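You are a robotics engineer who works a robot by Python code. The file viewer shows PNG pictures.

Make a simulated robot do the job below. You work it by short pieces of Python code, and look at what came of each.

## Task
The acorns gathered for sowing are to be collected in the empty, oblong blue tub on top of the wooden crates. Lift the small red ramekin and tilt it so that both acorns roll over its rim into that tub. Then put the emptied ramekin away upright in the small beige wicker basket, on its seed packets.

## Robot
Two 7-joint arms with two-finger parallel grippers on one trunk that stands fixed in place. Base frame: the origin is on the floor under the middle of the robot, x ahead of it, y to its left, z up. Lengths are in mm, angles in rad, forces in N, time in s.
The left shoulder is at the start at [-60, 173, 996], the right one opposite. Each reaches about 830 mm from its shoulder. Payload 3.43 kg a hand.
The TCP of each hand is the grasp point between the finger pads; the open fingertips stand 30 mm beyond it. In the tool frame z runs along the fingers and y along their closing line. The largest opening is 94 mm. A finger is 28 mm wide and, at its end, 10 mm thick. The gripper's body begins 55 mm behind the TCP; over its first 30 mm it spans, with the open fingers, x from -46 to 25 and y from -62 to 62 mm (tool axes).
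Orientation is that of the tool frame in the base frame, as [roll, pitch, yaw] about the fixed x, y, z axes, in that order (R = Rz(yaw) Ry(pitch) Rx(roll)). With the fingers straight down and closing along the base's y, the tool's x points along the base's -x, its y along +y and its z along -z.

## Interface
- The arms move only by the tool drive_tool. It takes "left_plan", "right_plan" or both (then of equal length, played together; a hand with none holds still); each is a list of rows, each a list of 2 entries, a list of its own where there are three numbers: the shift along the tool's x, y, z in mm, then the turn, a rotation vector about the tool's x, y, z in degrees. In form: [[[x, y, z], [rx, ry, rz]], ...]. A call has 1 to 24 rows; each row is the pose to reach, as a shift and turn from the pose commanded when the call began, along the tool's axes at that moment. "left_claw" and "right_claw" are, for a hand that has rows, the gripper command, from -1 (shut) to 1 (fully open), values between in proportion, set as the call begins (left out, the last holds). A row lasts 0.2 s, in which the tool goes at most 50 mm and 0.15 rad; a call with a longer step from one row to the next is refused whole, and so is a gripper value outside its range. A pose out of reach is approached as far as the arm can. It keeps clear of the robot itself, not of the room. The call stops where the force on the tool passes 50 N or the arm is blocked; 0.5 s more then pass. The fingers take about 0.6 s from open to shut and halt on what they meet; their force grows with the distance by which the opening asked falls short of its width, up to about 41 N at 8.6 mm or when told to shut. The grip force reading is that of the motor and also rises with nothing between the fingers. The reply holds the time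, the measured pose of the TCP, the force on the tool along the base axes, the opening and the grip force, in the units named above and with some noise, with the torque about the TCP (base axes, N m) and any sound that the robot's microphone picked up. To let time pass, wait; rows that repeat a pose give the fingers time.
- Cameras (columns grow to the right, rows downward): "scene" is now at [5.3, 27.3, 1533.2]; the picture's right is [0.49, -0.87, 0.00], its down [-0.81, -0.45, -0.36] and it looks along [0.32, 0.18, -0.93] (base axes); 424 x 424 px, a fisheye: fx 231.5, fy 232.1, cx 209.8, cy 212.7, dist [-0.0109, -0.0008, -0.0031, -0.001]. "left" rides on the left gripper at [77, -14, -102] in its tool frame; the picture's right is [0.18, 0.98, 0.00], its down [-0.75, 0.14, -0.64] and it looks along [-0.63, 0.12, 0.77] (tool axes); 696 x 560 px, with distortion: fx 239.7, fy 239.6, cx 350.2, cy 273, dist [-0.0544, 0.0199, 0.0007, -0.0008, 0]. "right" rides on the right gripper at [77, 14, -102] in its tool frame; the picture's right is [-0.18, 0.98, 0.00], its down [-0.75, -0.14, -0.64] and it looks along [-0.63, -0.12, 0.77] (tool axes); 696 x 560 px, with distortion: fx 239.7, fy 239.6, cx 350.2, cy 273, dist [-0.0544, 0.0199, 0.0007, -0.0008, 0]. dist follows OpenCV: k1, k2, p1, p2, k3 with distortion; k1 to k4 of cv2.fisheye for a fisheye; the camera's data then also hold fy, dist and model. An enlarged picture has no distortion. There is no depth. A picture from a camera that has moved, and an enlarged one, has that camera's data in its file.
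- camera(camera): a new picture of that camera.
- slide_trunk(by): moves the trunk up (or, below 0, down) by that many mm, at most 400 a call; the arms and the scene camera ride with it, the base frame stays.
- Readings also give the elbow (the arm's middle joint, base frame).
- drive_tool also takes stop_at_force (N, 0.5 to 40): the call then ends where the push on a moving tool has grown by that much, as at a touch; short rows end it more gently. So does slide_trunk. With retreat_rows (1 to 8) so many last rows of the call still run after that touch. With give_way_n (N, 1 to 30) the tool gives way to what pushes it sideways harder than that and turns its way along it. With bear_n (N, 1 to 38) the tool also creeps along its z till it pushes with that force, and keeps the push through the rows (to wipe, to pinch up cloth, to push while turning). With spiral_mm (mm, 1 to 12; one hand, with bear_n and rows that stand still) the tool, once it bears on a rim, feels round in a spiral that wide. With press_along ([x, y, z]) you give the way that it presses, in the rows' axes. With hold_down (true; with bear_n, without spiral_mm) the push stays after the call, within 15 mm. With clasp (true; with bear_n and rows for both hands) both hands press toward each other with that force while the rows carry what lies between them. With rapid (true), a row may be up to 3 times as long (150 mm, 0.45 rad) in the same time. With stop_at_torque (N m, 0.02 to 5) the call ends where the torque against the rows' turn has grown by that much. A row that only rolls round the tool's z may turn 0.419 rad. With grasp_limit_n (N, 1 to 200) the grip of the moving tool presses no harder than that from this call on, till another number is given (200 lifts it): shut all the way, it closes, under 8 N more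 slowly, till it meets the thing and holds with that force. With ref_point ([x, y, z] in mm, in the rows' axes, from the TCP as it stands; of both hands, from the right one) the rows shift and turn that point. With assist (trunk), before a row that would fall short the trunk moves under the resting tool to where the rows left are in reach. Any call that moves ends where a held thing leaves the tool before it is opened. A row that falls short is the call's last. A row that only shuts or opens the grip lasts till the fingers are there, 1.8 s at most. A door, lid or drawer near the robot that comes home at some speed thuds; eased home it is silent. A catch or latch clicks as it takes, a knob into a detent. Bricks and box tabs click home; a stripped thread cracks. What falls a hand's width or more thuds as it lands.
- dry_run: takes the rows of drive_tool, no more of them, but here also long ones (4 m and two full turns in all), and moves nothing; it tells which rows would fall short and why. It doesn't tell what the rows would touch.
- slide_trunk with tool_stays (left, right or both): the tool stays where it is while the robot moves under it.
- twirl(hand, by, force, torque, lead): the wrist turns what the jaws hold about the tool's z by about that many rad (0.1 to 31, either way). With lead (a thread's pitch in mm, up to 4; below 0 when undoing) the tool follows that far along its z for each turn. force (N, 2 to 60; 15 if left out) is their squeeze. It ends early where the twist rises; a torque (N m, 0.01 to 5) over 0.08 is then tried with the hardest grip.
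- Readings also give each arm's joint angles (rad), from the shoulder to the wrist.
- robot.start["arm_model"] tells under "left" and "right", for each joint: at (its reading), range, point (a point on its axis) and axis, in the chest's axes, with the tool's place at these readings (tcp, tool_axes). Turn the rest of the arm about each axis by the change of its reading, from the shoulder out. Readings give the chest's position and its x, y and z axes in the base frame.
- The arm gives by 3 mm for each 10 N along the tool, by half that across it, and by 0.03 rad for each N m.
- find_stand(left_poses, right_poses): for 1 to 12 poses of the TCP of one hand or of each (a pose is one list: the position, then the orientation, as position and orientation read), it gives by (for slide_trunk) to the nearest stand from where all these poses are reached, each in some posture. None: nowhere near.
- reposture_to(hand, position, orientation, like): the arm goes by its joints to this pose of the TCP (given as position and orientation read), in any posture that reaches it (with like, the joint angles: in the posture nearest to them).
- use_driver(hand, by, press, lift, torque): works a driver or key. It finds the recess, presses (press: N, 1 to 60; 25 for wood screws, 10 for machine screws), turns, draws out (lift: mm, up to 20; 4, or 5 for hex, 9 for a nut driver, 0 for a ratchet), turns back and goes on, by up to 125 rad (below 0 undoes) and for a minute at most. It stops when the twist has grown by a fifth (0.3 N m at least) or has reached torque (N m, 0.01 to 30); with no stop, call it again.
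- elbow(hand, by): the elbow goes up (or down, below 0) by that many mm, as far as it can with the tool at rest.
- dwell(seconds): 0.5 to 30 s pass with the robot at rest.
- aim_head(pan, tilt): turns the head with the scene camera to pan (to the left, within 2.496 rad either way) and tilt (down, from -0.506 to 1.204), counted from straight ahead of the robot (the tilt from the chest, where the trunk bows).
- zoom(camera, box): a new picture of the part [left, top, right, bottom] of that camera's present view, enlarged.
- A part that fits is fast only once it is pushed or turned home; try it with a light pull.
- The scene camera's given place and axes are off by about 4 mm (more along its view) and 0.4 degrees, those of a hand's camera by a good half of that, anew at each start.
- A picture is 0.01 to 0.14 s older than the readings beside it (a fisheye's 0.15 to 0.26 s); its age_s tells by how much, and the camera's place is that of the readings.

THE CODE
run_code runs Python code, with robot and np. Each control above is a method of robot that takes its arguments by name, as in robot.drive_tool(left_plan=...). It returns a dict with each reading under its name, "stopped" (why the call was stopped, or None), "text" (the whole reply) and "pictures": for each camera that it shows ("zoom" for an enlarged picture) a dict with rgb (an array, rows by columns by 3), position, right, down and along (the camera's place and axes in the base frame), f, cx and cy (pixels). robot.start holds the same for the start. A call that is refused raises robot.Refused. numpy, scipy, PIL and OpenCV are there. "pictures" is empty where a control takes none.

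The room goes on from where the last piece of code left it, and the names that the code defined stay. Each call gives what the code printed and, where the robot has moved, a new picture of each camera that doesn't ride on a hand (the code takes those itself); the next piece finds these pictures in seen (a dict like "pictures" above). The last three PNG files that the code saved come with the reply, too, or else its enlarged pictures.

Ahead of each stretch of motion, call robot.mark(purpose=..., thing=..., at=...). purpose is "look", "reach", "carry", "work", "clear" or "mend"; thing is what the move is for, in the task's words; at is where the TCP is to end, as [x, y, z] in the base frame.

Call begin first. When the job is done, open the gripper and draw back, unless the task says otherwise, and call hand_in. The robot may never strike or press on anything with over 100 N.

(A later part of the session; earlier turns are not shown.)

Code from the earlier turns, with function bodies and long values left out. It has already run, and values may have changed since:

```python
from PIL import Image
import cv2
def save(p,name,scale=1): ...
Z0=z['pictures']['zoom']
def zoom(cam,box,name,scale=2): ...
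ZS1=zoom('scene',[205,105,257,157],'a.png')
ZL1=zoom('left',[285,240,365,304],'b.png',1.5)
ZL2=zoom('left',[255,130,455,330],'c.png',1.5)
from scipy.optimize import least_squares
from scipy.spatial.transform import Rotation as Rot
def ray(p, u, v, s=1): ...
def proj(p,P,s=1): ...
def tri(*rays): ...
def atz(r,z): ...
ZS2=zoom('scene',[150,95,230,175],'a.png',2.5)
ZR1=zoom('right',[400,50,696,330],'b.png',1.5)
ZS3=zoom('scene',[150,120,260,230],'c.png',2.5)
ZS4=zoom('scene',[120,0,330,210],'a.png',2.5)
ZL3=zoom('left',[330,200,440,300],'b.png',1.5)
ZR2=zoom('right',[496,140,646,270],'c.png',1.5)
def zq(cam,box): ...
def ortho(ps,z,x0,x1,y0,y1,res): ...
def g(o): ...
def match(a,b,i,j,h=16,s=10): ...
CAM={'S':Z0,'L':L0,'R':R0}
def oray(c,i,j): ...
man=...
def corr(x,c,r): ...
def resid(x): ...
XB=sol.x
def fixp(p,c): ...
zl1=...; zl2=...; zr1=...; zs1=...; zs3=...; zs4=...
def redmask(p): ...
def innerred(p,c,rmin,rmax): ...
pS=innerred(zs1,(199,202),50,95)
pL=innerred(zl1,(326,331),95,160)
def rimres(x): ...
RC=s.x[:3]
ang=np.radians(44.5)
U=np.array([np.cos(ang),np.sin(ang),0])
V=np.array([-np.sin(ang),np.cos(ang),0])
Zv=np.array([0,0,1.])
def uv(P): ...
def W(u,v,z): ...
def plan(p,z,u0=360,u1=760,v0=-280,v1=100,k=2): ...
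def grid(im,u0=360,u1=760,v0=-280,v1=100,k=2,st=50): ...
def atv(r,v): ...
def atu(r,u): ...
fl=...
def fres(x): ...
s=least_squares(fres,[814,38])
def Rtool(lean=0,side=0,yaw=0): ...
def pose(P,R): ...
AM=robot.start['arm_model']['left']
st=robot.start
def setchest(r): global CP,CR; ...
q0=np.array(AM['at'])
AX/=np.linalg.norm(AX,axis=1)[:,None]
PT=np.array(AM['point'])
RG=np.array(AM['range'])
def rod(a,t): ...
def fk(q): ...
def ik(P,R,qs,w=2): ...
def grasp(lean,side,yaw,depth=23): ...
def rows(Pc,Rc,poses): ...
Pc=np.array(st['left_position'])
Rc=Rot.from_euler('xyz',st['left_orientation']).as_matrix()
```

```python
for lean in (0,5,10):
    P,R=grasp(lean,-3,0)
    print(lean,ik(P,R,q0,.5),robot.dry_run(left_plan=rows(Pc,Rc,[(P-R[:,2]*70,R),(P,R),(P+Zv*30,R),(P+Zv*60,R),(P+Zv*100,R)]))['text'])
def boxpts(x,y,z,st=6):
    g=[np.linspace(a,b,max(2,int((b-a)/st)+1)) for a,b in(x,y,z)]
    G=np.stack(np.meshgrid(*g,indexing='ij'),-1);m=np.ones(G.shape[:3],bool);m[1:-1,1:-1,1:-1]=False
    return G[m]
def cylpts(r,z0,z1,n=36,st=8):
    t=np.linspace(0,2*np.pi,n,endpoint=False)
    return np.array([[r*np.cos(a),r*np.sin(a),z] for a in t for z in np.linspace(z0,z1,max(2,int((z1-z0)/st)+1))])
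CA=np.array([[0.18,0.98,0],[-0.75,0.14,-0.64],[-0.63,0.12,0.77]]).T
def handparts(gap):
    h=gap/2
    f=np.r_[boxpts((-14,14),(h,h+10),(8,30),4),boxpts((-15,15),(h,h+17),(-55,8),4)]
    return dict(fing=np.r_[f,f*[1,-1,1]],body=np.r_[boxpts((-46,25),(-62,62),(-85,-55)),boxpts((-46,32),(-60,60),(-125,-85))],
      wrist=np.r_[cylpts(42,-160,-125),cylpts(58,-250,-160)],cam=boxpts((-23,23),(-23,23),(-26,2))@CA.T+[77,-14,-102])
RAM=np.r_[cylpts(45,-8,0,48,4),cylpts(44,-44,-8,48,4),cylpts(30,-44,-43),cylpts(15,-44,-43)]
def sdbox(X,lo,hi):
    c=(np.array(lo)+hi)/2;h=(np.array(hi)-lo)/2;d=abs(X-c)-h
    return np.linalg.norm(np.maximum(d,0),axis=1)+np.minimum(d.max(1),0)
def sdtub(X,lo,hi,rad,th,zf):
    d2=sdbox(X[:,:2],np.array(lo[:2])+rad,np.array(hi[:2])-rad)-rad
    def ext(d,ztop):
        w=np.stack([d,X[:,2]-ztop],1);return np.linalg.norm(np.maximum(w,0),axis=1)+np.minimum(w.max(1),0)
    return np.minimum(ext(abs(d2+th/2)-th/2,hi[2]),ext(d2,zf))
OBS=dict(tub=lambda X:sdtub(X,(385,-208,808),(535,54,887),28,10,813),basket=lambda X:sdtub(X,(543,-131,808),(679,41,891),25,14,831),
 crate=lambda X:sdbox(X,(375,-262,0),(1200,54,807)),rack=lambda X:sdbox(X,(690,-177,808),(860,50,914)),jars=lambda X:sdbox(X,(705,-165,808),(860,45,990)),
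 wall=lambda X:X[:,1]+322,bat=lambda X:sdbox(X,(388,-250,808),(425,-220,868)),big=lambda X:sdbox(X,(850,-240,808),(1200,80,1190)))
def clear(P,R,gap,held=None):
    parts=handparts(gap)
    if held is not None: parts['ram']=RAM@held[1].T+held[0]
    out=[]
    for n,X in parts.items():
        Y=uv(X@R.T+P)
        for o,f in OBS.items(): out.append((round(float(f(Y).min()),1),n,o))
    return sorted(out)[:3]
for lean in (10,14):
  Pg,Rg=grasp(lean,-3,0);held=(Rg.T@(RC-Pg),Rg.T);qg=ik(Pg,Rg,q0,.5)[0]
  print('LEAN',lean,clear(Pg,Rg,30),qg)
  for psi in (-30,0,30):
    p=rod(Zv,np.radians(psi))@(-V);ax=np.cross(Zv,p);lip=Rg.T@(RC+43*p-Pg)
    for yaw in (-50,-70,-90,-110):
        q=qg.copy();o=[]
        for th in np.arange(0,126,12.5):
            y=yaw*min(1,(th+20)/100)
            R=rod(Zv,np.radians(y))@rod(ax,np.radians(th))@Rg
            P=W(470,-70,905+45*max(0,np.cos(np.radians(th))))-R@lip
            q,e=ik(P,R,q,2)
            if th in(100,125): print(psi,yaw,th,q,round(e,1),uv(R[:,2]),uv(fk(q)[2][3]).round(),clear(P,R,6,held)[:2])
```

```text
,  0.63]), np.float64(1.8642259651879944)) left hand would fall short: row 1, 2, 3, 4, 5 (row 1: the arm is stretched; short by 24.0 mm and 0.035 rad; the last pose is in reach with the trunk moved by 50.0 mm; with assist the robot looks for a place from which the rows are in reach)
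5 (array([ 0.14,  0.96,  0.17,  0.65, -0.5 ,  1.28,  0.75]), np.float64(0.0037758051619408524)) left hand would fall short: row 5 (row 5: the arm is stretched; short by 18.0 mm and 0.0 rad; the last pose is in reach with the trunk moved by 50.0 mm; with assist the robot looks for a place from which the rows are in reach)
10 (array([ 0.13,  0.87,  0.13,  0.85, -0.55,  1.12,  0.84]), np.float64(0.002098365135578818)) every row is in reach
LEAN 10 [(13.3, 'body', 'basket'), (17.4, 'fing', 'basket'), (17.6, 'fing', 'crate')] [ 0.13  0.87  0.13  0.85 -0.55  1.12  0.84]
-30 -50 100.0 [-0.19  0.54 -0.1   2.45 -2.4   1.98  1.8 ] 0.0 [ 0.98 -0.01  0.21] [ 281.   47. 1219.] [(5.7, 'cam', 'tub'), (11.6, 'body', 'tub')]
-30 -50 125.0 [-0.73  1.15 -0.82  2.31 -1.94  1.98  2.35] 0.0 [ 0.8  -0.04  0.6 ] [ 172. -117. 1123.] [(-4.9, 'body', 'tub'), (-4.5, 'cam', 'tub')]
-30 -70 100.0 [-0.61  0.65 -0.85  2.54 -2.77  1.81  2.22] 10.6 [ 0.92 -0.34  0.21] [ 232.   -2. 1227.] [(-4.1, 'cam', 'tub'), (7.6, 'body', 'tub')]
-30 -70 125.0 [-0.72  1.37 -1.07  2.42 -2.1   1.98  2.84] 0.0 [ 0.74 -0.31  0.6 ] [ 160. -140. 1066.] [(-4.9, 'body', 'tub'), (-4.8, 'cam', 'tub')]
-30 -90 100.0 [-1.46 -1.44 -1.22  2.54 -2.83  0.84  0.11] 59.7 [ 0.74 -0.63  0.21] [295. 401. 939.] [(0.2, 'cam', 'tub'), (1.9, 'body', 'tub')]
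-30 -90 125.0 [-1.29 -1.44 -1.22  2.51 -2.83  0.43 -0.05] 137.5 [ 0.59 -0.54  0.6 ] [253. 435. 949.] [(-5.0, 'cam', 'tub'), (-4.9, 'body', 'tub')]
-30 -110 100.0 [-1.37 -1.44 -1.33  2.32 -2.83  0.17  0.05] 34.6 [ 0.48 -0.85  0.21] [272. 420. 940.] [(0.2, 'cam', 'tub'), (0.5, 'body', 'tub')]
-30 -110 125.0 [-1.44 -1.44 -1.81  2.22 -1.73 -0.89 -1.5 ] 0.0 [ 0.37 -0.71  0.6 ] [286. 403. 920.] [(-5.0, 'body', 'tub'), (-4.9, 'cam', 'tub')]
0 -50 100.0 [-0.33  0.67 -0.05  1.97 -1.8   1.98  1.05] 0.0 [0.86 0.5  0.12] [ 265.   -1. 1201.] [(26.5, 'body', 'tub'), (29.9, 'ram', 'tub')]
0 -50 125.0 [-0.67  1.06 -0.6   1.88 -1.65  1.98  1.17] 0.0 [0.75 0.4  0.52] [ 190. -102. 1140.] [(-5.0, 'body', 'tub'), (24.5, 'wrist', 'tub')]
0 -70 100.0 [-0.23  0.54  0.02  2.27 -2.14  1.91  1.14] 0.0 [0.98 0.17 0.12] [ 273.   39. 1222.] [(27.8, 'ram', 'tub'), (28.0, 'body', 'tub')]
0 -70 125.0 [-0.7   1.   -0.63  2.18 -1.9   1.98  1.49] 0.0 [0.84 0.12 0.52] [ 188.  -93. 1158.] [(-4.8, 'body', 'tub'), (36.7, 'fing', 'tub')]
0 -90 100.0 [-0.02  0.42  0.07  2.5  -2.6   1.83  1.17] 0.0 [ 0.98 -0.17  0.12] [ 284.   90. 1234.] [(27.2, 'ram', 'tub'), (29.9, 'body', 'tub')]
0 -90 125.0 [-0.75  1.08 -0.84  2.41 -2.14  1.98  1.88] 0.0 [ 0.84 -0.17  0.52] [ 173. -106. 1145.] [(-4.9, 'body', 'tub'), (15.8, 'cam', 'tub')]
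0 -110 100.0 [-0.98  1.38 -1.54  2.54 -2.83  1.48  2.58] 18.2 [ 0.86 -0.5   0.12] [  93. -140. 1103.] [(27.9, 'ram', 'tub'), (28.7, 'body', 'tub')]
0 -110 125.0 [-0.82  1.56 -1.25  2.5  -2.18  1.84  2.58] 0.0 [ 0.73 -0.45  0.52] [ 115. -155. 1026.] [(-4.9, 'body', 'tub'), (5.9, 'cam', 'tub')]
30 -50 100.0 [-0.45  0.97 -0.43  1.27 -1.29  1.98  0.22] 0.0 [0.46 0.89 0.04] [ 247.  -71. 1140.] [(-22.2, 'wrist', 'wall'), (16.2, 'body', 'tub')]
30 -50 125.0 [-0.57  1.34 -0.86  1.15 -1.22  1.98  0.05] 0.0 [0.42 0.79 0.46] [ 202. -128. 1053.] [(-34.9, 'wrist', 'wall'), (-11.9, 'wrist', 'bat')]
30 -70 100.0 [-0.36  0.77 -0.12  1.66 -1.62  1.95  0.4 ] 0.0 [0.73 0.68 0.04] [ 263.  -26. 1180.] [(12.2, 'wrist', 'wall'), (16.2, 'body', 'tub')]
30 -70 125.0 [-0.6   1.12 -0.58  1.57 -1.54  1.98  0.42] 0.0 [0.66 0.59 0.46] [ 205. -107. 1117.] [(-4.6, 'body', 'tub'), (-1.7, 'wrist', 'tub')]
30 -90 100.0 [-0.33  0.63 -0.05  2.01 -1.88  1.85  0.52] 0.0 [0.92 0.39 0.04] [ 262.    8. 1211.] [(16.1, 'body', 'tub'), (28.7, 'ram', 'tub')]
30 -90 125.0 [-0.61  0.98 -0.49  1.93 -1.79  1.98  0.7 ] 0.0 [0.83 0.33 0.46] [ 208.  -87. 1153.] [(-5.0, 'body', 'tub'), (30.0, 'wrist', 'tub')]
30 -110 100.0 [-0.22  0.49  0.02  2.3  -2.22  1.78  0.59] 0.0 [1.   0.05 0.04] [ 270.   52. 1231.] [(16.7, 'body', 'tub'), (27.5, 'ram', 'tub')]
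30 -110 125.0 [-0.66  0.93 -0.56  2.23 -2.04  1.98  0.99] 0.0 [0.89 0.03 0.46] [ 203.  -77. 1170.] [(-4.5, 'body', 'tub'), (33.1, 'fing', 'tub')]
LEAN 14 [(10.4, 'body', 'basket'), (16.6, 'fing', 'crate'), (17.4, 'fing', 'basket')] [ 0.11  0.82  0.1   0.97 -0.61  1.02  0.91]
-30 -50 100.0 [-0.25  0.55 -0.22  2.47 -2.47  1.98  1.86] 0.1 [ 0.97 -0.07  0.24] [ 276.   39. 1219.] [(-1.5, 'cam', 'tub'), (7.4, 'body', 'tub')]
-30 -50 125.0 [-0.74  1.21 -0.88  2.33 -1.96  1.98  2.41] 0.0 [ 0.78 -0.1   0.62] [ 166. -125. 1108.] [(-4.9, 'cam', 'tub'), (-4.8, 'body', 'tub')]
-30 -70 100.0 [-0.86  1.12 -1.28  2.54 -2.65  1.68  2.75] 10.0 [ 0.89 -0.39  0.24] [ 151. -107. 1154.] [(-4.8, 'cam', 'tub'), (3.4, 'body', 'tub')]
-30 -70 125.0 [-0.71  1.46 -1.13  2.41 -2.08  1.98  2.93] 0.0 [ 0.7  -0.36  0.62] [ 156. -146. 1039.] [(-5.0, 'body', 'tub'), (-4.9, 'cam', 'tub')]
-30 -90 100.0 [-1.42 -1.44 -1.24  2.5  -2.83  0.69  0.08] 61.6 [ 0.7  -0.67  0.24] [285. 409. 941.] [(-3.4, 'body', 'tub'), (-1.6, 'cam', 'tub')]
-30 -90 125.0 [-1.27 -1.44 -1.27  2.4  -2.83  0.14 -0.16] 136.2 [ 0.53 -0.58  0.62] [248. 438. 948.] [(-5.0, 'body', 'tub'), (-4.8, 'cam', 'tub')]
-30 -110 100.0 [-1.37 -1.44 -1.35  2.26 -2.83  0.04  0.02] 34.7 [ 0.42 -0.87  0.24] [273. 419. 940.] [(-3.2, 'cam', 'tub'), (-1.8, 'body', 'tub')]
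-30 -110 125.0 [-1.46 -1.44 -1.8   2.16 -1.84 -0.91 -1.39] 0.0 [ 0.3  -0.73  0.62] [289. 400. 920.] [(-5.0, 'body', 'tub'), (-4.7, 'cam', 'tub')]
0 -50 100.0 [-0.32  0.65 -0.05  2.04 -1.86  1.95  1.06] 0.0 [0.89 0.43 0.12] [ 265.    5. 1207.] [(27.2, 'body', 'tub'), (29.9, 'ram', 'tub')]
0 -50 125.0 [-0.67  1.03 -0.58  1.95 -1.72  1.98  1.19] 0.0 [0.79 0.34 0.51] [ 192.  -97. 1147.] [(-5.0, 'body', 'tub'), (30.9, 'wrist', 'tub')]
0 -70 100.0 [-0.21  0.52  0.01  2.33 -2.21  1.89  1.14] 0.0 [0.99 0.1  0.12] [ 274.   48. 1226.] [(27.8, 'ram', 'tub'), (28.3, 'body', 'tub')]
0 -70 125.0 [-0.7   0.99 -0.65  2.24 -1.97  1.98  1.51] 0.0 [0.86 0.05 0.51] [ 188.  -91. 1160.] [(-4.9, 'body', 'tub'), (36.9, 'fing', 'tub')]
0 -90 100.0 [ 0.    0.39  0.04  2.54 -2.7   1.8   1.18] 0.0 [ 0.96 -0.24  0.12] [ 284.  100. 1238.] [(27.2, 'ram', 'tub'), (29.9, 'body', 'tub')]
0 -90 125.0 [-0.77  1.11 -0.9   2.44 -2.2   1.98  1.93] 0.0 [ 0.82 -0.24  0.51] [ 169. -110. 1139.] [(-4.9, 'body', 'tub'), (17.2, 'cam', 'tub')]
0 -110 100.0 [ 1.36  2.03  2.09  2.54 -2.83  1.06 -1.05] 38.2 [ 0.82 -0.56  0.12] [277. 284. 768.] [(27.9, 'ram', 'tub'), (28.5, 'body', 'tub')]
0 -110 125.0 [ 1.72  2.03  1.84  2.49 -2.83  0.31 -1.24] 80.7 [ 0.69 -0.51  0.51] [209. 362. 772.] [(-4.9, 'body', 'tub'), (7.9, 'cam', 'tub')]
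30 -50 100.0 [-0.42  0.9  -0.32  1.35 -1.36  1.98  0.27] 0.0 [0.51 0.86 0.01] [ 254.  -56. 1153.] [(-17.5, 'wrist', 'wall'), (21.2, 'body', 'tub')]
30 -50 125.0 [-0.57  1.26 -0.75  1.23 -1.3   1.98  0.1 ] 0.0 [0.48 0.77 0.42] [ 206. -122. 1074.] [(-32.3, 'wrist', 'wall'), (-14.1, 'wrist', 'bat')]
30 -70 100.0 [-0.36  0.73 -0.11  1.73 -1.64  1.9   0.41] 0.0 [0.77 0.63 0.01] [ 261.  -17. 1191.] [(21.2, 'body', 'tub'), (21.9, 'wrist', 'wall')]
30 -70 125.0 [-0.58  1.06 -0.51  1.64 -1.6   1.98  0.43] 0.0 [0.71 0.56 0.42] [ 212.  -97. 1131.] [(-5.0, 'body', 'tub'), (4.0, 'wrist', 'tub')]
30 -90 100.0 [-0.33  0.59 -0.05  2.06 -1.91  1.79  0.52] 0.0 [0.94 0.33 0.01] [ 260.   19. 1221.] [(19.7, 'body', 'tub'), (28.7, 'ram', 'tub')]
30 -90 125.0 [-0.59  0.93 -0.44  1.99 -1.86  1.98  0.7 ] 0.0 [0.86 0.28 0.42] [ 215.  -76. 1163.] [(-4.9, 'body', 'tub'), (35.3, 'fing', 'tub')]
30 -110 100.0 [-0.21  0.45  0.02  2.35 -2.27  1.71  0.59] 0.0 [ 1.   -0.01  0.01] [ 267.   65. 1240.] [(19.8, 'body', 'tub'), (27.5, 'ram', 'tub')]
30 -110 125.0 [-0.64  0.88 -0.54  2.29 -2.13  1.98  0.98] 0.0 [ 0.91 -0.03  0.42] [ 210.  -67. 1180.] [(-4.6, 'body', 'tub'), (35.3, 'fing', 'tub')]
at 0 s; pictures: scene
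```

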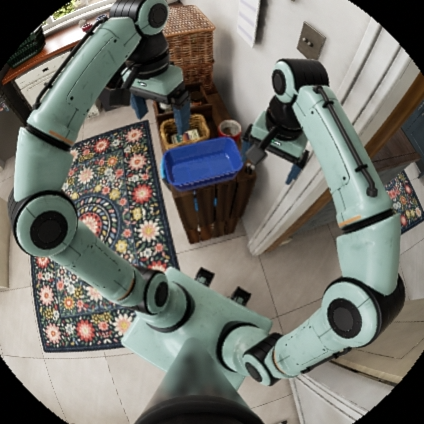

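```python
import time
t0=time.time()
def ik2(P,R,qs):
    def f(q):
        p,r,_=fk(q);m=np.maximum(0,0.4-np.minimum(q-RG[:,0],RG[:,1]-q))
        return np.r_[p-P,200*Rot.from_matrix(r@R.T).as_rotvec(),2*(q-qs),4*m]
    s=least_squares(f,qs,method='lm');return s.x,np.linalg.norm(s.fun[:6])
res=[]
for lean in (18,):
  Pg,Rg=grasp(lean,-3,0);held=(Rg.T@(RC-Pg),Rg.T);qg=ik(Pg,Rg,q0,.5)[0]
  for psi in (30,50,70,90,110):
    p=rod(Zv,np.radians(psi))@(-V);ax=np.cross(Zv,p);lip=Rg.T@(RC+43*p-Pg)
    zf=uv((rod(ax,np.radians(110))@Rg)[:,2]);h0=np.degrees(np.arctan2(zf[1],zf[0]))%360
    for h in (30,0,-30,-60,-90):
      for lv in (-30,-120):
        yaw=h-h0;q=qg.copy();qs=[q]
        for th in np.arange(0,121,15):
            y=yaw*min(1,(th+20)/110)
            R=rod(Zv,np.radians(y))@rod(ax,np.radians(th))@Rg
            P=W(470,lv,925+25*max(0,np.cos(np.radians(th))))-R@lip
            q,e=ik2(P,R,q);qs.append(q)
        qs=np.array(qs);mar=np.minimum(qs-RG[:,0],RG[:,1]-qs).min()
        print(psi,h,lv,'yaw',round(yaw),q,'mar %.2f trav %.1f'%(mar,abs(np.diff(qs,axis=0)).sum()),'up %.2f'%R[2,2],uv(fk(q)[2][3]).round(),clear(P,R,6,held)[0])
print(time.time()-t0)
```

```text
30 30 -30 yaw -76 [-0.71  0.84 -0.61  2.   -1.67  1.8   0.59] mar 0.21 trav 9.4 up 0.30 [ 196.  -60. 1197.] (3.0, 'body', 'tub')
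30 30 -120 yaw -76 [-0.76  1.02 -0.62  1.64 -1.59  1.76  0.35] mar 0.24 trav 8.4 up 0.30 [ 172.  -98. 1159.] (-9.8, 'wrist', 'wall')
30 0 -30 yaw -106 [-0.55  0.63 -0.45  2.45 -2.26  1.95  0.86] mar 0.06 trav 10.8 up 0.30 [ 235.   -1. 1226.] (10.4, 'body', 'tub')
30 0 -120 yaw -106 [-0.63  0.74 -0.39  2.16 -2.16  1.85  0.67] mar 0.15 trav 9.3 up 0.30 [ 214.  -37. 1209.] (10.4, 'body', 'tub')
30 -30 -30 yaw -136 [-0.4   0.55 -0.74  2.68 -3.12  2.07  1.01] mar -0.31 trav 13.4 up 0.30 [ 265.   40. 1229.] (11.0, 'body', 'tub')
30 -30 -120 yaw -136 [-0.34  0.55 -0.36  2.49 -2.95  1.93  0.78] mar -0.08 trav 11.5 up 0.30 [ 266.   34. 1225.] (11.0, 'body', 'tub')
30 -60 -30 yaw -166 [-1.29 -1.89 -1.32  2.51 -2.76  0.19 -1.46] mar -0.42 trav 16.0 up 0.30 [201. 405. 814.] (6.2, 'body', 'tub')
30 -60 -120 yaw -166 [ 0.15  0.4  -0.3   2.45 -3.9   1.77  0.86] mar -1.03 trav 14.4 up 0.30 [ 304.  124. 1225.] (1.9, 'body', 'tub')
30 -90 -30 yaw -196 [ 0.76  0.4  -0.12  2.09 -1.62 -1.84 -1.88] mar 0.16 trav 13.7 up 0.30 [ 323.  209. 1205.] (10.6, 'body', 'tub')
30 -90 -120 yaw -196 [ 0.64  0.44  0.02  2.08 -1.46 -1.65 -1.91] mar 0.36 trav 13.3 up 0.30 [ 330.  183. 1200.] (2.6, 'wrist', 'tub')
50 30 -30 yaw -101 [-0.67  0.82 -0.55  1.96 -1.68  1.78  0.24] mar 0.23 trav 9.9 up 0.24 [ 206.  -53. 1198.] (6.4, 'body', 'tub')
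50 30 -120 yaw -101 [-0.71  1.   -0.55  1.6  -1.6   1.76  0.02] mar 0.25 trav 9.2 up 0.24 [ 184.  -93. 1159.] (-17.8, 'wrist', 'wall')
50 0 -30 yaw -131 [-0.52  0.61 -0.4   2.43 -2.25  1.89  0.5 ] mar 0.12 trav 11.3 up 0.24 [ 237.    5. 1228.] (10.5, 'body', 'tub')
50 0 -120 yaw -131 [-0.57  0.72 -0.31  2.14 -2.17  1.82  0.31] mar 0.18 trav 10.3 up 0.24 [ 224.  -30. 1209.] (10.5, 'body', 'tub')
50 -30 -30 yaw -161 [-0.35  0.49 -0.63  2.69 -3.12  1.99  0.62] mar -0.26 trav 14.1 up 0.24 [ 267.   57. 1236.] (9.0, 'body', 'tub')
50 -30 -120 yaw -161 [-0.28  0.53 -0.25  2.48 -2.93  1.86  0.41] mar -0.07 trav 12.5 up 0.24 [ 271.   43. 1226.] (9.0, 'body', 'tub')
50 -60 -30 yaw -191 [-1.29 -1.84 -1.33  2.54 -2.81  0.27 -1.69] mar -0.37 trav 17.3 up 0.24 [207. 410. 826.] (6.7, 'body', 'tub')
50 -60 -120 yaw -191 [ 0.22  0.38 -0.18  2.48 -3.88  1.67  0.51] mar -1.01 trav 15.4 up 0.24 [ 303.  135. 1228.] (-1.8, 'body', 'tub')
50 -90 -30 yaw -221 [ 0.66  0.38 -0.23  2.12 -1.62 -1.81 -2.2 ] mar 0.19 trav 15.0 up 0.24 [ 318.  199. 1212.] (11.0, 'body', 'tub')
50 -90 -120 yaw -221 [ 0.58  0.41 -0.04  2.12 -1.45 -1.61 -2.23] mar 0.39 trav 15.1 up 0.24 [ 324.  177. 1208.] (5.5, 'wrist', 'tub')
70 30 -30 yaw -127 [-0.64  0.82 -0.53  1.94 -1.67  1.75 -0.07] mar 0.25 trav 10.8 up 0.21 [ 210.  -54. 1194.] (10.1, 'body', 'tub')
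70 30 -120 yaw -127 [-0.69  1.01 -0.54  1.57 -1.58  1.73 -0.3 ] mar 0.27 trav 10.6 up 0.21 [ 188.  -95. 1154.] (-21.6, 'wrist', 'wall')
70 0 -30 yaw -157 [-0.52  0.62 -0.39  2.41 -2.24  1.86  0.19] mar 0.15 trav 12.3 up 0.21 [ 238.    1. 1225.] (12.6, 'body', 'tub')
70 0 -120 yaw -157 [-0.54  0.74 -0.27  2.11 -2.16  1.81 -0.01] mar 0.20 trav 11.8 up 0.21 [ 230.  -31. 1204.] (12.6, 'body', 'tub')
70 -30 -30 yaw -187 [-0.33  0.5  -0.59  2.68 -3.1   1.96  0.3 ] mar -0.23 trav 15.0 up 0.21 [ 270.   54. 1232.] (9.1, 'body', 'tub')
70 -30 -120 yaw -187 [-0.26  0.54 -0.22  2.47 -2.91  1.84  0.09] mar -0.05 trav 13.8 up 0.21 [ 274.   40. 1222.] (9.1, 'body', 'tub')
70 -60 -30 yaw -217 [-1.29 -1.83 -1.36  2.55 -2.83  0.3  -1.99] mar -0.37 trav 18.1 up 0.21 [208. 411. 827.] (10.3, 'body', 'tub')
70 -60 -120 yaw -217 [ 0.28  0.39 -0.1   2.48 -3.86  1.63  0.16] mar -1.00 trav 16.4 up 0.21 [ 308.  139. 1223.] (3.1, 'body', 'tub')
70 -90 -30 yaw -247 [ 0.68  0.38 -0.21  2.14 -1.63 -1.77 -2.53] mar 0.22 trav 16.6 up 0.21 [ 318.  201. 1211.] (12.7, 'body', 'tub')
70 -90 -120 yaw -247 [ 0.47  0.42 -0.16  2.14 -1.43 -1.62 -2.56] mar 0.15 trav 18.8 up 0.21 [ 323.  164. 1209.] (3.9, 'wrist', 'tub')
90 30 -30 yaw -153 [-0.63  0.86 -0.53  1.92 -1.66  1.74 -0.36] mar 0.27 trav 12.0 up 0.21 [ 212.  -61. 1185.] (6.9, 'body', 'tub')
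90 30 -120 yaw -153 [-0.69  1.05 -0.57  1.56 -1.56  1.71 -0.59] mar 0.20 trav 12.3 up 0.21 [ 185. -101. 1145.] (-21.2, 'wrist', 'wall')
90 0 -30 yaw -183 [-0.52  0.67 -0.41  2.39 -2.22  1.85 -0.08] mar 0.16 trav 13.7 up 0.21 [ 238.  -11. 1215.] (16.4, 'body', 'tub')
90 0 -120 yaw -183 [-0.54  0.78 -0.3   2.1  -2.15  1.79 -0.29] mar 0.21 trav 13.5 up 0.21 [ 228.  -41. 1196.] (16.4, 'body', 'tub')
90 -30 -30 yaw -213 [-0.33  0.57 -0.6   2.66 -3.07  1.99  0.04] mar -0.22 trav 16.4 up 0.21 [ 273.   36. 1220.] (12.5, 'body', 'tub')
90 -30 -120 yaw -213 [-0.28  0.59 -0.25  2.45 -2.9   1.85 -0.19] mar -0.04 trav 15.4 up 0.21 [ 276.   27. 1212.] (11.4, 'body', 'tub')
90 -60 -30 yaw -243 [-0.46  1.24 -1.47  2.54 -3.28  2.45  0.98] mar -1.25 trav 22.5 up 0.21 [ 253.  -93. 1084.] (13.5, 'body', 'tub')
90 -60 -120 yaw -243 [ 0.34  0.43 -0.04  2.47 -3.87  1.64 -0.18] mar -1.01 trav 17.5 up 0.21 [ 319.  138. 1211.] (5.0, 'body', 'tub')
90 -90 -30 yaw -273 [-1.26 -1.15 -1.65  2.14 -2.41 -0.74 -2.39] mar 0.15 trav 18.7 up 0.21 [ 265.  430. 1025.] (16.6, 'body', 'tub')
90 -90 -120 yaw -273 [-0.36  1.74 -1.82  2.13 -2.59  2.51  1.86] mar -1.91 trav 28.2 up 0.21 [ 231. -113.  935.] (1.3, 'wrist', 'tub')
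110 30 -30 yaw -179 [-0.64  0.92 -0.58  1.92 -1.64  1.72 -0.62] mar 0.28 trav 13.5 up 0.24 [ 207.  -74. 1171.] (-5.0, 'body', 'tub')
110 30 -120 yaw -179 [-0.7   1.1  -0.62  1.56 -1.53  1.68 -0.86] mar 0.03 trav 14.3 up 0.24 [ 179. -111. 1132.] (-16.8, 'wrist', 'wall')
110 0 -30 yaw -209 [-0.54  0.75 -0.48  2.36 -2.21  1.85 -0.31] mar 0.15 trav 15.1 up 0.24 [ 235.  -31. 1200.] (-4.5, 'body', 'tub')
110 0 -120 yaw -209 [-0.6   0.85 -0.4   2.08 -2.12  1.77 -0.52] mar 0.13 trav 15.5 up 0.24 [ 216.  -59. 1184.] (-5.0, 'body', 'tub')
110 -30 -30 yaw -239 [-0.37  0.69 -0.68  2.62 -3.    2.06 -0.15] mar -0.26 trav 17.8 up 0.24 [ 273.    4. 1198.] (1.3, 'body', 'tub')
110 -30 -120 yaw -239 [-0.39  0.69 -0.41  2.42 -2.86  1.89 -0.37] mar -0.00 trav 17.2 up 0.24 [ 264.   -4. 1200.] (1.3, 'body', 'tub')
110 -60 -30 yaw -269 [-0.42  1.22 -1.38  2.5  -3.27  2.46  0.6 ] mar -1.26 trav 23.2 up 0.24 [ 264.  -86. 1081.] (-1.7, 'body', 'tub')
110 -60 -120 yaw -269 [ 0.26  0.51 -0.14  2.43 -3.87  1.73 -0.48] mar -1.01 trav 19.0 up 0.24 [ 329.  117. 1196.] (-3.7, 'body', 'tub')
110 -90 -30 yaw -299 [-1.3  -1.23 -1.67  2.11 -2.46 -0.73 -2.69] mar 0.08 trav 20.2 up 0.24 [268. 429. 998.] (-4.7, 'body', 'tub')
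110 -90 -120 yaw -299 [-0.36  1.74 -1.77  2.1  -2.59  2.5   1.49] mar -1.84 trav 28.7 up 0.24 [ 230. -113.  933.] (-4.9, 'wrist', 'tub')
5.674161672592163
at 0 s; pictures: none, as the robot has not moved
```

```python
for lean in (16,):
  Pg,Rg=grasp(lean,-3,0);held=(Rg.T@(RC-Pg),Rg.T);qg=ik(Pg,Rg,q0,.5)[0]
  for psi in (30,60,90,105):
    p=rod(Zv,np.radians(psi))@(-V);ax=np.cross(Zv,p);lip=Rg.T@(RC+43*p-Pg)
    zf=uv((rod(ax,np.radians(110))@Rg)[:,2]);h0=np.degrees(np.arctan2(zf[1],zf[0]))%360
    for h in (-70,-90,-110):
      for lv in (-40,-100):
        yaw=h-h0+360;q=qg.copy();qs=[q];ps=[(Pg,Rg),(Pg+Zv*100,Rg)]
        for th in np.arange(0,136,15):
            y=yaw*min(1,(th+40)/130)
            R=rod(Zv,np.radians(y))@rod(ax,np.radians(th))@Rg
            P=W(460,lv,925+25*max(0,np.cos(np.radians(th))))-R@lip
            q,e=ik2(P,R,q);qs.append(q);ps.append((P,R))
            if th==120: cl=clear(P,R,6,held)[0]
        qs=np.array(qs);mar=np.minimum(qs-RG[:,0],RG[:,1]-qs).min()
        print(psi,h,lv,'yaw',round(yaw),q,'mar %.2f trav %.1f'%(mar,abs(np.diff(qs,axis=0)).sum()),'up %.2f'%R[2,2],uv(fk(q)[2][3]).round(),cl,robot.dry_run(left_plan=rows(Pc,Rc,ps))['text'][:90])
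```

```text
30 -70 -40 yaw 182 [1.06 0.58 0.31 2.33 1.68 1.89 0.72] mar 0.12 trav 14.4 up 0.55 [ 349.  250. 1153.] (4.6, 'body', 'tub') every row is in reach
30 -70 -100 yaw 182 [0.86 0.62 0.29 2.31 1.84 1.85 0.66] mar 0.15 trav 14.9 up 0.55 [ 362.  209. 1147.] (-3.9, 'body', 'tub') left hand would fall short: row 11, 12 (row 11: joint 2, 5 at its end (1 is at the shoulde
30 -90 -40 yaw 162 [1.16 0.63 0.4  2.05 1.41 1.85 1.09] mar 0.16 trav 12.7 up 0.55 [ 350.  268. 1141.] (5.8, 'body', 'tub') every row is in reach
30 -90 -100 yaw 162 [0.96 0.64 0.35 2.05 1.54 1.79 1.04] mar 0.21 trav 13.0 up 0.55 [ 363.  230. 1138.] (6.6, 'body', 'tub') every row is in reach
30 -110 -40 yaw 142 [1.25 0.78 0.63 1.73 1.13 1.84 1.49] mar 0.17 trav 11.3 up 0.55 [ 360.  290. 1097.] (7.2, 'body', 'tub') every row is in reach
30 -110 -100 yaw 142 [1.06 0.78 0.54 1.72 1.24 1.79 1.44] mar 0.22 trav 11.7 up 0.55 [ 375.  248. 1098.] (3.7, 'body', 'tub') every row is in reach
60 -70 -40 yaw 145 [0.96 0.56 0.2  2.37 1.74 1.88 0.25] mar 0.09 trav 13.4 up 0.49 [ 351.  232. 1159.] (4.8, 'body', 'tub') left hand would fall short: row 9, 10, 11, 12 (row 9: joint 4 at its end (1 is at the shou
60 -70 -100 yaw 145 [0.78 0.6  0.22 2.35 1.91 1.84 0.2 ] mar 0.12 trav 13.8 up 0.49 [ 361.  195. 1152.] (1.7, 'body', 'tub') left hand would fall short: row 9, 10, 11, 12 (row 9: the arm would meet the other arm; sh
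60 -90 -40 yaw 125 [1.07 0.59 0.28 2.11 1.44 1.84 0.61] mar 0.17 trav 11.5 up 0.49 [ 350.  252. 1151.] (6.4, 'body', 'tub') every row is in reach
60 -90 -100 yaw 125 [0.89 0.61 0.26 2.1  1.57 1.77 0.56] mar 0.24 trav 11.7 up 0.49 [ 361.  217. 1147.] (3.6, 'body', 'tub') every row is in reach
60 -110 -40 yaw 105 [1.18 0.72 0.5  1.79 1.15 1.84 0.98] mar 0.17 trav 10.4 up 0.49 [ 359.  275. 1115.] (5.1, 'body', 'tub') every row is in reach
60 -110 -100 yaw 105 [1.01 0.73 0.45 1.78 1.25 1.77 0.94] mar 0.24 trav 10.3 up 0.49 [ 372.  238. 1113.] (5.4, 'body', 'tub') every row is in reach
90 -70 -40 yaw 107 [ 0.92  0.61  0.19  2.36  1.77  1.88 -0.21] mar 0.08 trav 13.0 up 0.48 [ 360.  225. 1146.] (9.3, 'body', 'tub') every row is in reach
90 -70 -100 yaw 107 [ 0.76  0.66  0.23  2.33  1.93  1.83 -0.26] mar 0.11 trav 13.3 up 0.48 [ 369.  190. 1138.] (0.9, 'body', 'tub') every row is in reach
90 -90 -40 yaw 87 [1.02 0.62 0.24 2.11 1.46 1.83 0.13] mar 0.18 trav 10.9 up 0.48 [ 357.  245. 1141.] (11.2, 'body', 'tub') every row is in reach
90 -90 -100 yaw 87 [0.87 0.66 0.25 2.1  1.59 1.75 0.1 ] mar 0.25 trav 10.9 up 0.48 [ 367.  212. 1136.] (2.0, 'body', 'tub') every row is in reach
90 -110 -40 yaw 67 [1.13 0.73 0.44 1.8  1.17 1.83 0.49] mar 0.17 trav 10.2 up 0.48 [ 364.  267. 1110.] (8.3, 'body', 'tub') every row is in reach
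90 -110 -100 yaw 67 [0.98 0.75 0.42 1.79 1.26 1.75 0.47] mar 0.26 trav 9.6 up 0.48 [ 376.  233. 1106.] (-0.1, 'body', 'tub') every row is in reach
105 -70 -40 yaw 88 [ 0.92  0.66  0.21  2.33  1.77  1.88 -0.45] mar 0.09 trav 13.0 up 0.50 [ 366.  226. 1133.] (-0.3, 'body', 'tub') every row is in reach
105 -70 -100 yaw 88 [ 0.78  0.71  0.27  2.29  1.93  1.82 -0.5 ] mar 0.12 trav 13.2 up 0.50 [ 375.  191. 1123.] (-4.9, 'body', 'tub') every row is in reach
105 -90 -40 yaw 68 [ 1.02  0.66  0.26  2.09  1.47  1.83 -0.1 ] mar 0.18 trav 10.9 up 0.50 [ 363.  245. 1130.] (-1.9, 'body', 'tub') every row is in reach
105 -90 -100 yaw 68 [ 0.88  0.7   0.28  2.07  1.59  1.75 -0.14] mar 0.26 trav 10.9 up 0.50 [ 373.  213. 1123.] (-4.6, 'body', 'tub') every row is in reach
105 -110 -40 yaw 48 [1.12 0.76 0.45 1.79 1.18 1.82 0.26] mar 0.18 trav 10.2 up 0.50 [ 369.  266. 1100.] (-1.4, 'body', 'tub') every row is in reach
105 -110 -100 yaw 48 [0.98 0.79 0.43 1.78 1.27 1.74 0.24] mar 0.27 trav 9.5 up 0.50 [ 380.  232. 1095.] (-5.0, 'body', 'tub') every row is in reach
at 0 s; pictures: scene
```

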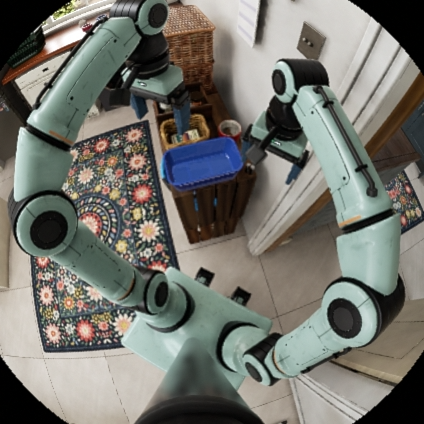

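```python
from scipy.spatial.transform import Slerp
Pc=np.array(st['left_position']);Rc=np.diag([-1.,1,-1])
def ss(t): return t*t*(3-2*t)
def rint(R0,R1,s): return R0@Rot.from_rotvec(s*Rot.from_matrix(R0.T@R1).as_rotvec()).as_matrix()
def bez(ctrl,s):
    def b(t):
        c=[np.array(x,float) for x in ctrl]
        while len(c)>1:c=[(1-t)*a+t*bb for a,bb in zip(c[:-1],c[1:])]
        return c[0]
    T=np.linspace(0,1,200);X=np.array([b(t) for t in T]);L=np.r_[0,np.cumsum(np.linalg.norm(np.diff(X,axis=0),axis=1))]
    return [b(np.interp(k*L[-1],L,T)) for k in s]
def check(poses,gap,held=None):
    pp=[(Pc,Rc)]+poses
    print('max step',max(np.linalg.norm(a[0]-b[0]) for a,b in zip(pp,pp[1:])).round(1),round(max(Rot.from_matrix(a[1].T@b[1]).magnitude() for a,b in zip(pp,pp[1:])),3))
    print([clear(P,R,gap,held)[0] for P,R in poses])
    t=robot.dry_run(left_plan=rows(Pc,Rc,poses[:24] if len(poses)<=24 else poses[::-1][::int(np.ceil(len(poses)/24))][::-1]))['text'];print(t);return t=='every row is in reach'
def meas(r): return np.array(r['left_position']),Rot.from_euler('xyz',r['left_orientation']).as_matrix()
def go(poses,gap=None,**kw):
    global Pc,Rc,last
    if gap is not None: kw['left_claw']=float(np.clip(gap/47-1,-1,1))
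    last=r=robot.drive_tool(left_plan=rows(Pc,Rc,poses),**kw)
    Pm,Rm=meas(r)
    if r['stopped']: Pc,Rc=Pm,Rm
    else: Pc,Rc=poses[-1]
    setchest(r)
    print('\n'.join(l for l in r['text'].split('\n') if not l.startswith(('right','head','chest axes'))))
    print('uvz',uv(Pm),'err',Pm-Pc,np.degrees(Rot.from_matrix(Rm@Rc.T).as_rotvec()))
    return r
Pg,Rg=grasp(16,-3,0);Ppre=Pg-Rg[:,2]*55
s=ss(np.arange(1,17)/16)
poses=list(zip(bez([Pc,Ppre-Rg[:,2]*130,Ppre],s),[rint(Rc,Rg,min(1,k*1.05)) for k in s]))
if check(poses,26):
    robot.mark(purpose='reach',thing='small red ramekin',at=list(map(float,Pg)))
    go(poses,26)
    L1=robot.camera(camera='left')['pictures']['left'];save(L1,'a.png',1.5)
    ZL4=zoom('left',[260,150,440,295],'b.png',1.5)
```

```text
max step 41.2 0.081
[(266.2, 'body', 'wall'), (257.9, 'body', 'wall'), (245.2, 'body', 'wall'), (229.1, 'body', 'wall'), (210.6, 'body', 'wall'), (190.7, 'body', 'wall'), (170.3, 'body', 'wall'), (150.5, 'body', 'wall'), (132.2, 'body', 'wall'), (107.7, 'fing', 'basket'), (77.2, 'fing', 'basket'), (50.5, 'fing', 'basket'), (31.3, 'fing', 'basket'), (25.5, 'fing', 'basket'), (21.4, 'fing', 'basket'), (19.9, 'fing', 'basket')]
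every row is in reach
time_s: 3.6
left_position: [543.5, 280.9, 911.9]
left_orientation: [-3.09, 0.277, -2.351]
left_wrist_force: [0.1, -0.1, -0.2]
left_moment: [0.0, -0.01, 0.0]
left_finger_gap: 26.3
left_grip_force: 0.2
left_joint angles: [0.164, 0.714, 0.305, 1.047, -0.789, 1.108, 1.018]
left_elbow: [202.0, 274.5, 1158.2]
left joints allow a turn about the tool's z of: [4.189, -2.094]
trunk travel left (down, up): [-273.0, 62.0]
chest position: [-90.2, -0.2, 1000.6]
uvz [ 584.54 -180.59  911.9 ] err [2.33 0.71 1.99] [ 0.04  0.19 -0.02]
b.png (562, 696, 3) {'position': array([477.7, 202.1, 989.6]), 'right': array([-0.81,  0.57, -0.1 ]), 'down': array([0.27, 0.52, 0.81]), 'along': array([ 0.52,  0.64, -0.57]), 'f': 908.1, 'cx': 348.1, 'cy': 477.1, 'age_s': 0.127}
at 4 s; pictures: scene, a.png, b.png
```

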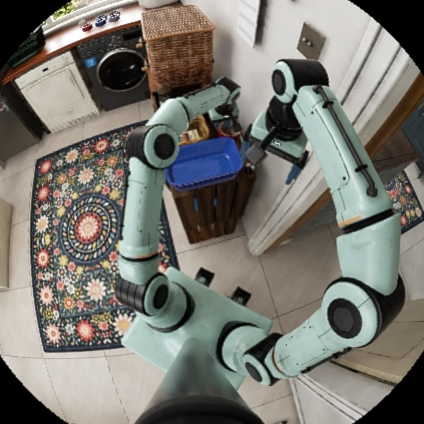

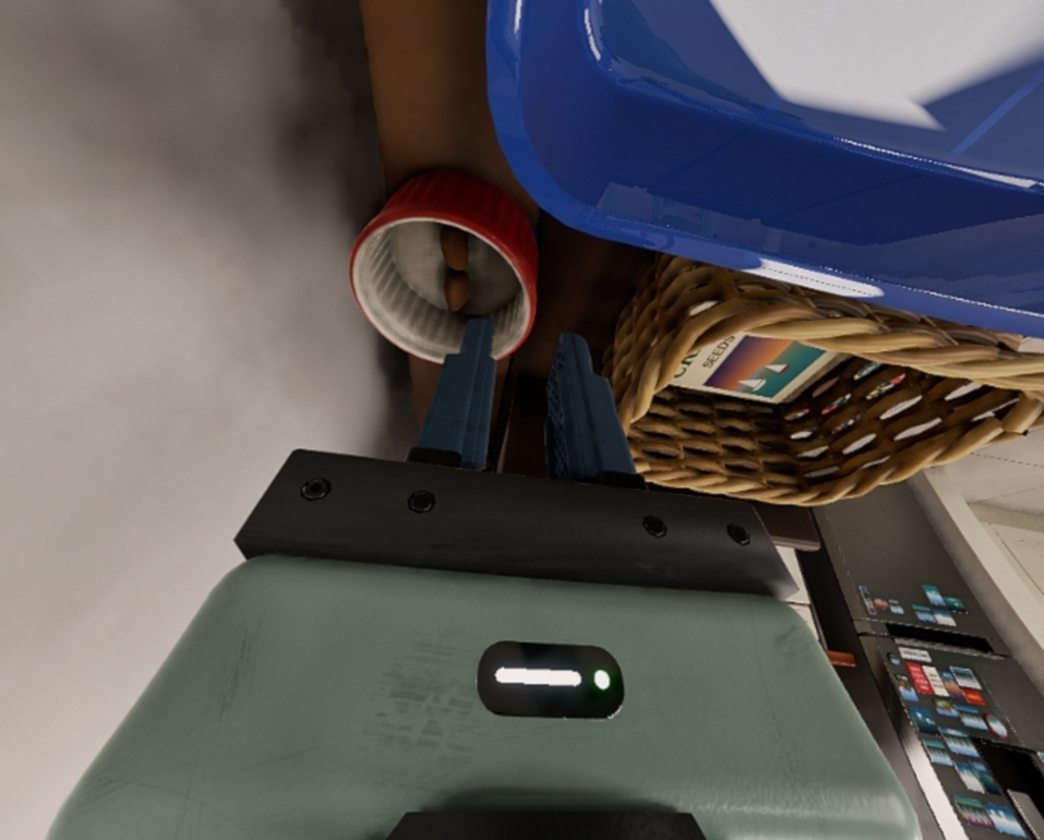

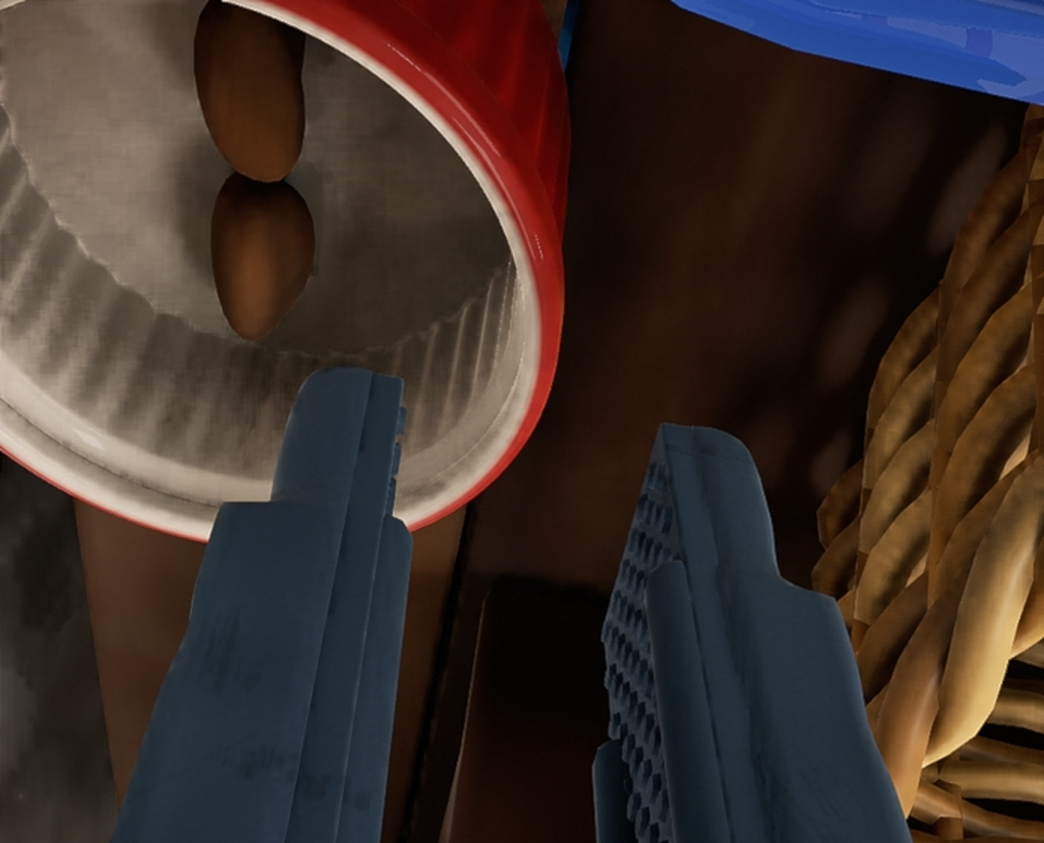

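```python
r=robot.zoom(camera='left',box=[205,105,385,250]);print(r.keys())
ZL5=r['pictures']['zoom'];zl5=fixp(ZL5,'L');print(ZL5['position'],ZL4['position'],L1['position'])
def rimedge(p,C,n,rad=42.84,span=4):
    a=p['rgb'].astype(np.float32);m=(a[...,0]-a[...,1])/(a[...,0]+a[...,1]+20)
    e1=np.cross(n,[1,0,0.]);e1/=np.linalg.norm(e1);e2=np.cross(n,e1);out=[]
    for t in np.linspace(0,2*np.pi,120,endpoint=False):
        rr=np.arange(rad-span,rad+span,0.05);q=proj(p,C+rr[:,None]*(np.cos(t)*e1+np.sin(t)*e2)).astype(np.float32)
        v=cv2.remap(m,q[None,:,0],q[None,:,1],cv2.INTER_LINEAR)[0];gg=cv2.remap(a[...,1],q[None,:,0],q[None,:,1],cv2.INTER_LINEAR)[0]
        ks=np.where((v[1:]>0.3)&(v[:-1]<=0.3))[0]
        ks=[k for k in ks if gg[max(0,k-14):k+1].max()>85 and v[k:k+25].max()>0.45]
        if ks: out.append(q[ks[0]])
    return np.array(out)
p5=rimedge(zl5,RC,Zv)
def fit(views,x0,fixr=None):
    f=lambda x:np.array([np.linalg.norm(atz(ray(p,*q),x[2])[:2]-x[:2])-(fixr or x[3]) for p,ps in views for q in ps])
    s=least_squares(f,x0,loss='soft_l1',f_scale=0.3);print(s.x,uv(s.x[:3]),np.median(abs(s.fun)));return s.x
fit([(zl5,p5)],[*RC,42.8],42.84);x=fit([(zl5,p5),(zl1,pL),(zs1,pS)],[*RC,42.8])
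im=zl5['rgb'].copy()
for q in p5: cv2.circle(im,tuple(np.round(q).astype(int)),1,(0,255,0),-1)
t=np.linspace(0,2*np.pi,60)
for q in proj(zl5,RC+42.84*np.stack([np.cos(t),np.sin(t),0*t],1)): cv2.circle(im,tuple(np.round(q).astype(int)),1,(0,255,255),-1)
Pm,Rm=meas(last)
for p_,col in((zl5,(255,255,0)),(ZL5,(255,0,255))):
  for q in proj(p_,np.array([[x_,y_,30] for x_ in(-14,14) for y_ in(-13.15,13.15)])@Rm.T+Pm): cv2.circle(im,tuple(np.round(q).astype(int)),2,col,-1)
Image.fromarray(im).resize((1044,843)).save('a.png')
```

```text
dict_keys(['stopped', 'text', '3.72 times; it has an f, cx and cy of its own', 'pictures'])
[477.7 202.1 989.6] [477.7 202.1 989.6] [477.7 202.1 989.6]
[584.7  261.96 852.24  42.8 ] [ 600.64 -222.98  852.24] 0.10183632831781964
[584.84 261.88 853.    42.76] [ 600.7  -223.13  853.  ] 0.2637006701309659
at 4 s; pictures: a.png
```

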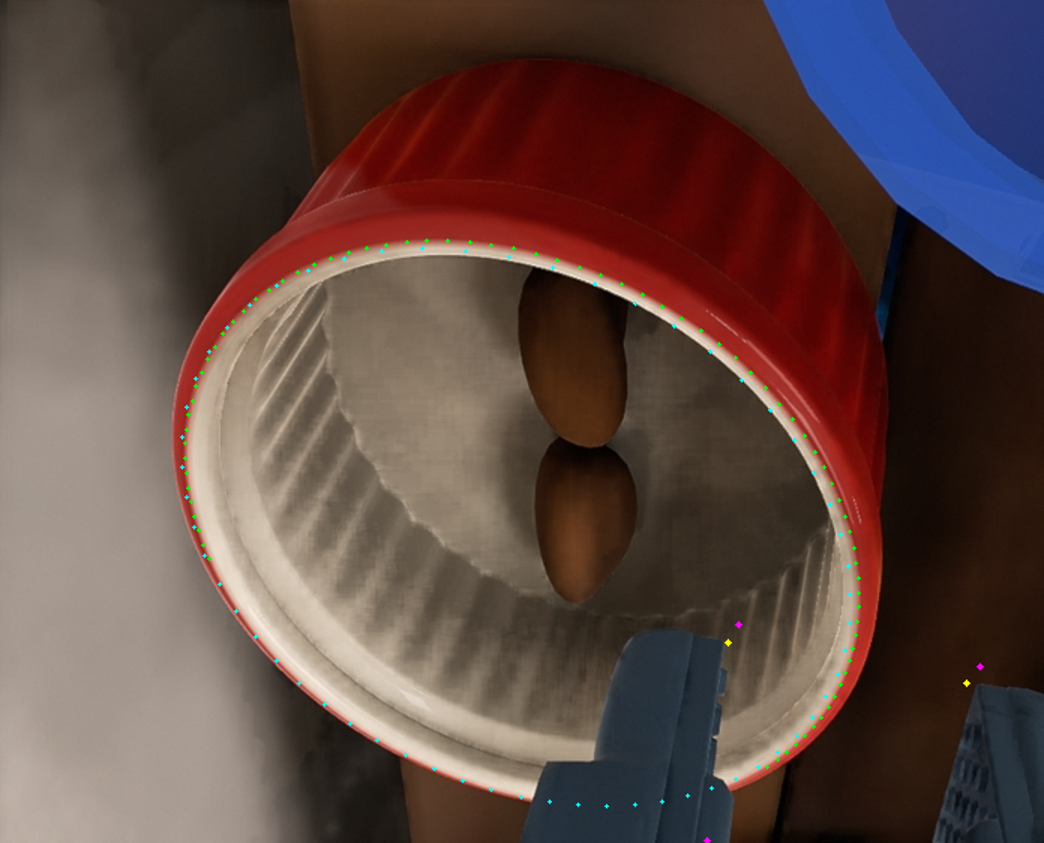

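```python
RC=np.array([584.75,261.9,852.4])
Pc=meas(last)[0]
Pg,Rg=grasp(16,-3,0,24)
poses=[(Pc+(Pg-Pc)*k,Rg) for k in ss(np.arange(1,7)/6)]
if check(poses,26):
    r=go(poses)
    if not r['stopped'] and np.linalg.norm(r['left_wrist_force'])<4 and np.linalg.norm(meas(r)[0]-Pg)<3:
        go([(Pc,Rc)],0)
    L2=robot.camera(camera='left')['pictures']['left'];save(L2,'a.png',1.5)
    ZL6=zoom('left',[175,140,415,335],'b.png',1.5)
```

```text
max step 13.5 0.0
[(20.6, 'fing', 'basket'), (20.1, 'fing', 'basket'), (19.5, 'fing', 'basket'), (19.0, 'fing', 'basket'), (12.9, 'body', 'basket'), (8.9, 'body', 'basket')]
every row is in reach
time_s: 5.2
left_position: [551.0, 287.9, 857.1]
left_orientation: [-3.09, 0.277, -2.353]
left_wrist_force: [0.4, 0.2, -0.3]
left_moment: [0.01, 0.02, 0.01]
left_finger_gap: 26.3
left_grip_force: 0.1
left_joint angles: [0.188, 0.801, 0.274, 1.038, -0.803, 1.014, 1.023]
left_elbow: [216.4, 278.8, 1129.3]
left joints allow a turn about the tool's z of: [4.189, -2.443]
trunk travel left (down, up): [-273.0, 62.0]
chest position: [-90.2, -0.2, 1000.6]
uvz [ 594.79 -180.86  857.1 ] err [-1.44 -0.82 -0.1 ] [ 0.04  0.19 -0.13]
time_s: 6.2
left_position: [551.1, 286.8, 857.7]
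left_orientation: [-3.087, 0.277, -2.353]
left_wrist_force: [-0.5, -0.5, 0.3]
left_mean force: [-0.25, 0.23, 0.25]
left_moment: [-0.09, -0.05, -0.03]
left_finger_gap: 8.9
left_grip_force: 41.5
left_joint angles: [0.188, 0.801, 0.274, 1.04, -0.803, 1.012, 1.023]
left_elbow: [216.4, 278.8, 1129.3]
left joints allow a turn about the tool's z of: [4.189, -2.443]
trunk travel left (down, up): [-273.0, 62.0]
chest position: [-90.4, -0.2, 1000.6]
uvz [ 594.09 -181.71  857.7 ] err [-1.34 -1.92  0.5 ] [-0.08  0.07 -0.18]
b.png (562, 696, 3) {'position': array([485.9, 209.6, 935.5]), 'right': array([-0.81,  0.58, -0.1 ]), 'down': array([0.27, 0.52, 0.81]), 'along': array([ 0.52,  0.63, -0.57]), 'f': 669.4, 'cx': 508.1, 'cy': 384.5, 'age_s': 0.116}
at 6 s; pictures: scene, a.png, b.png
```

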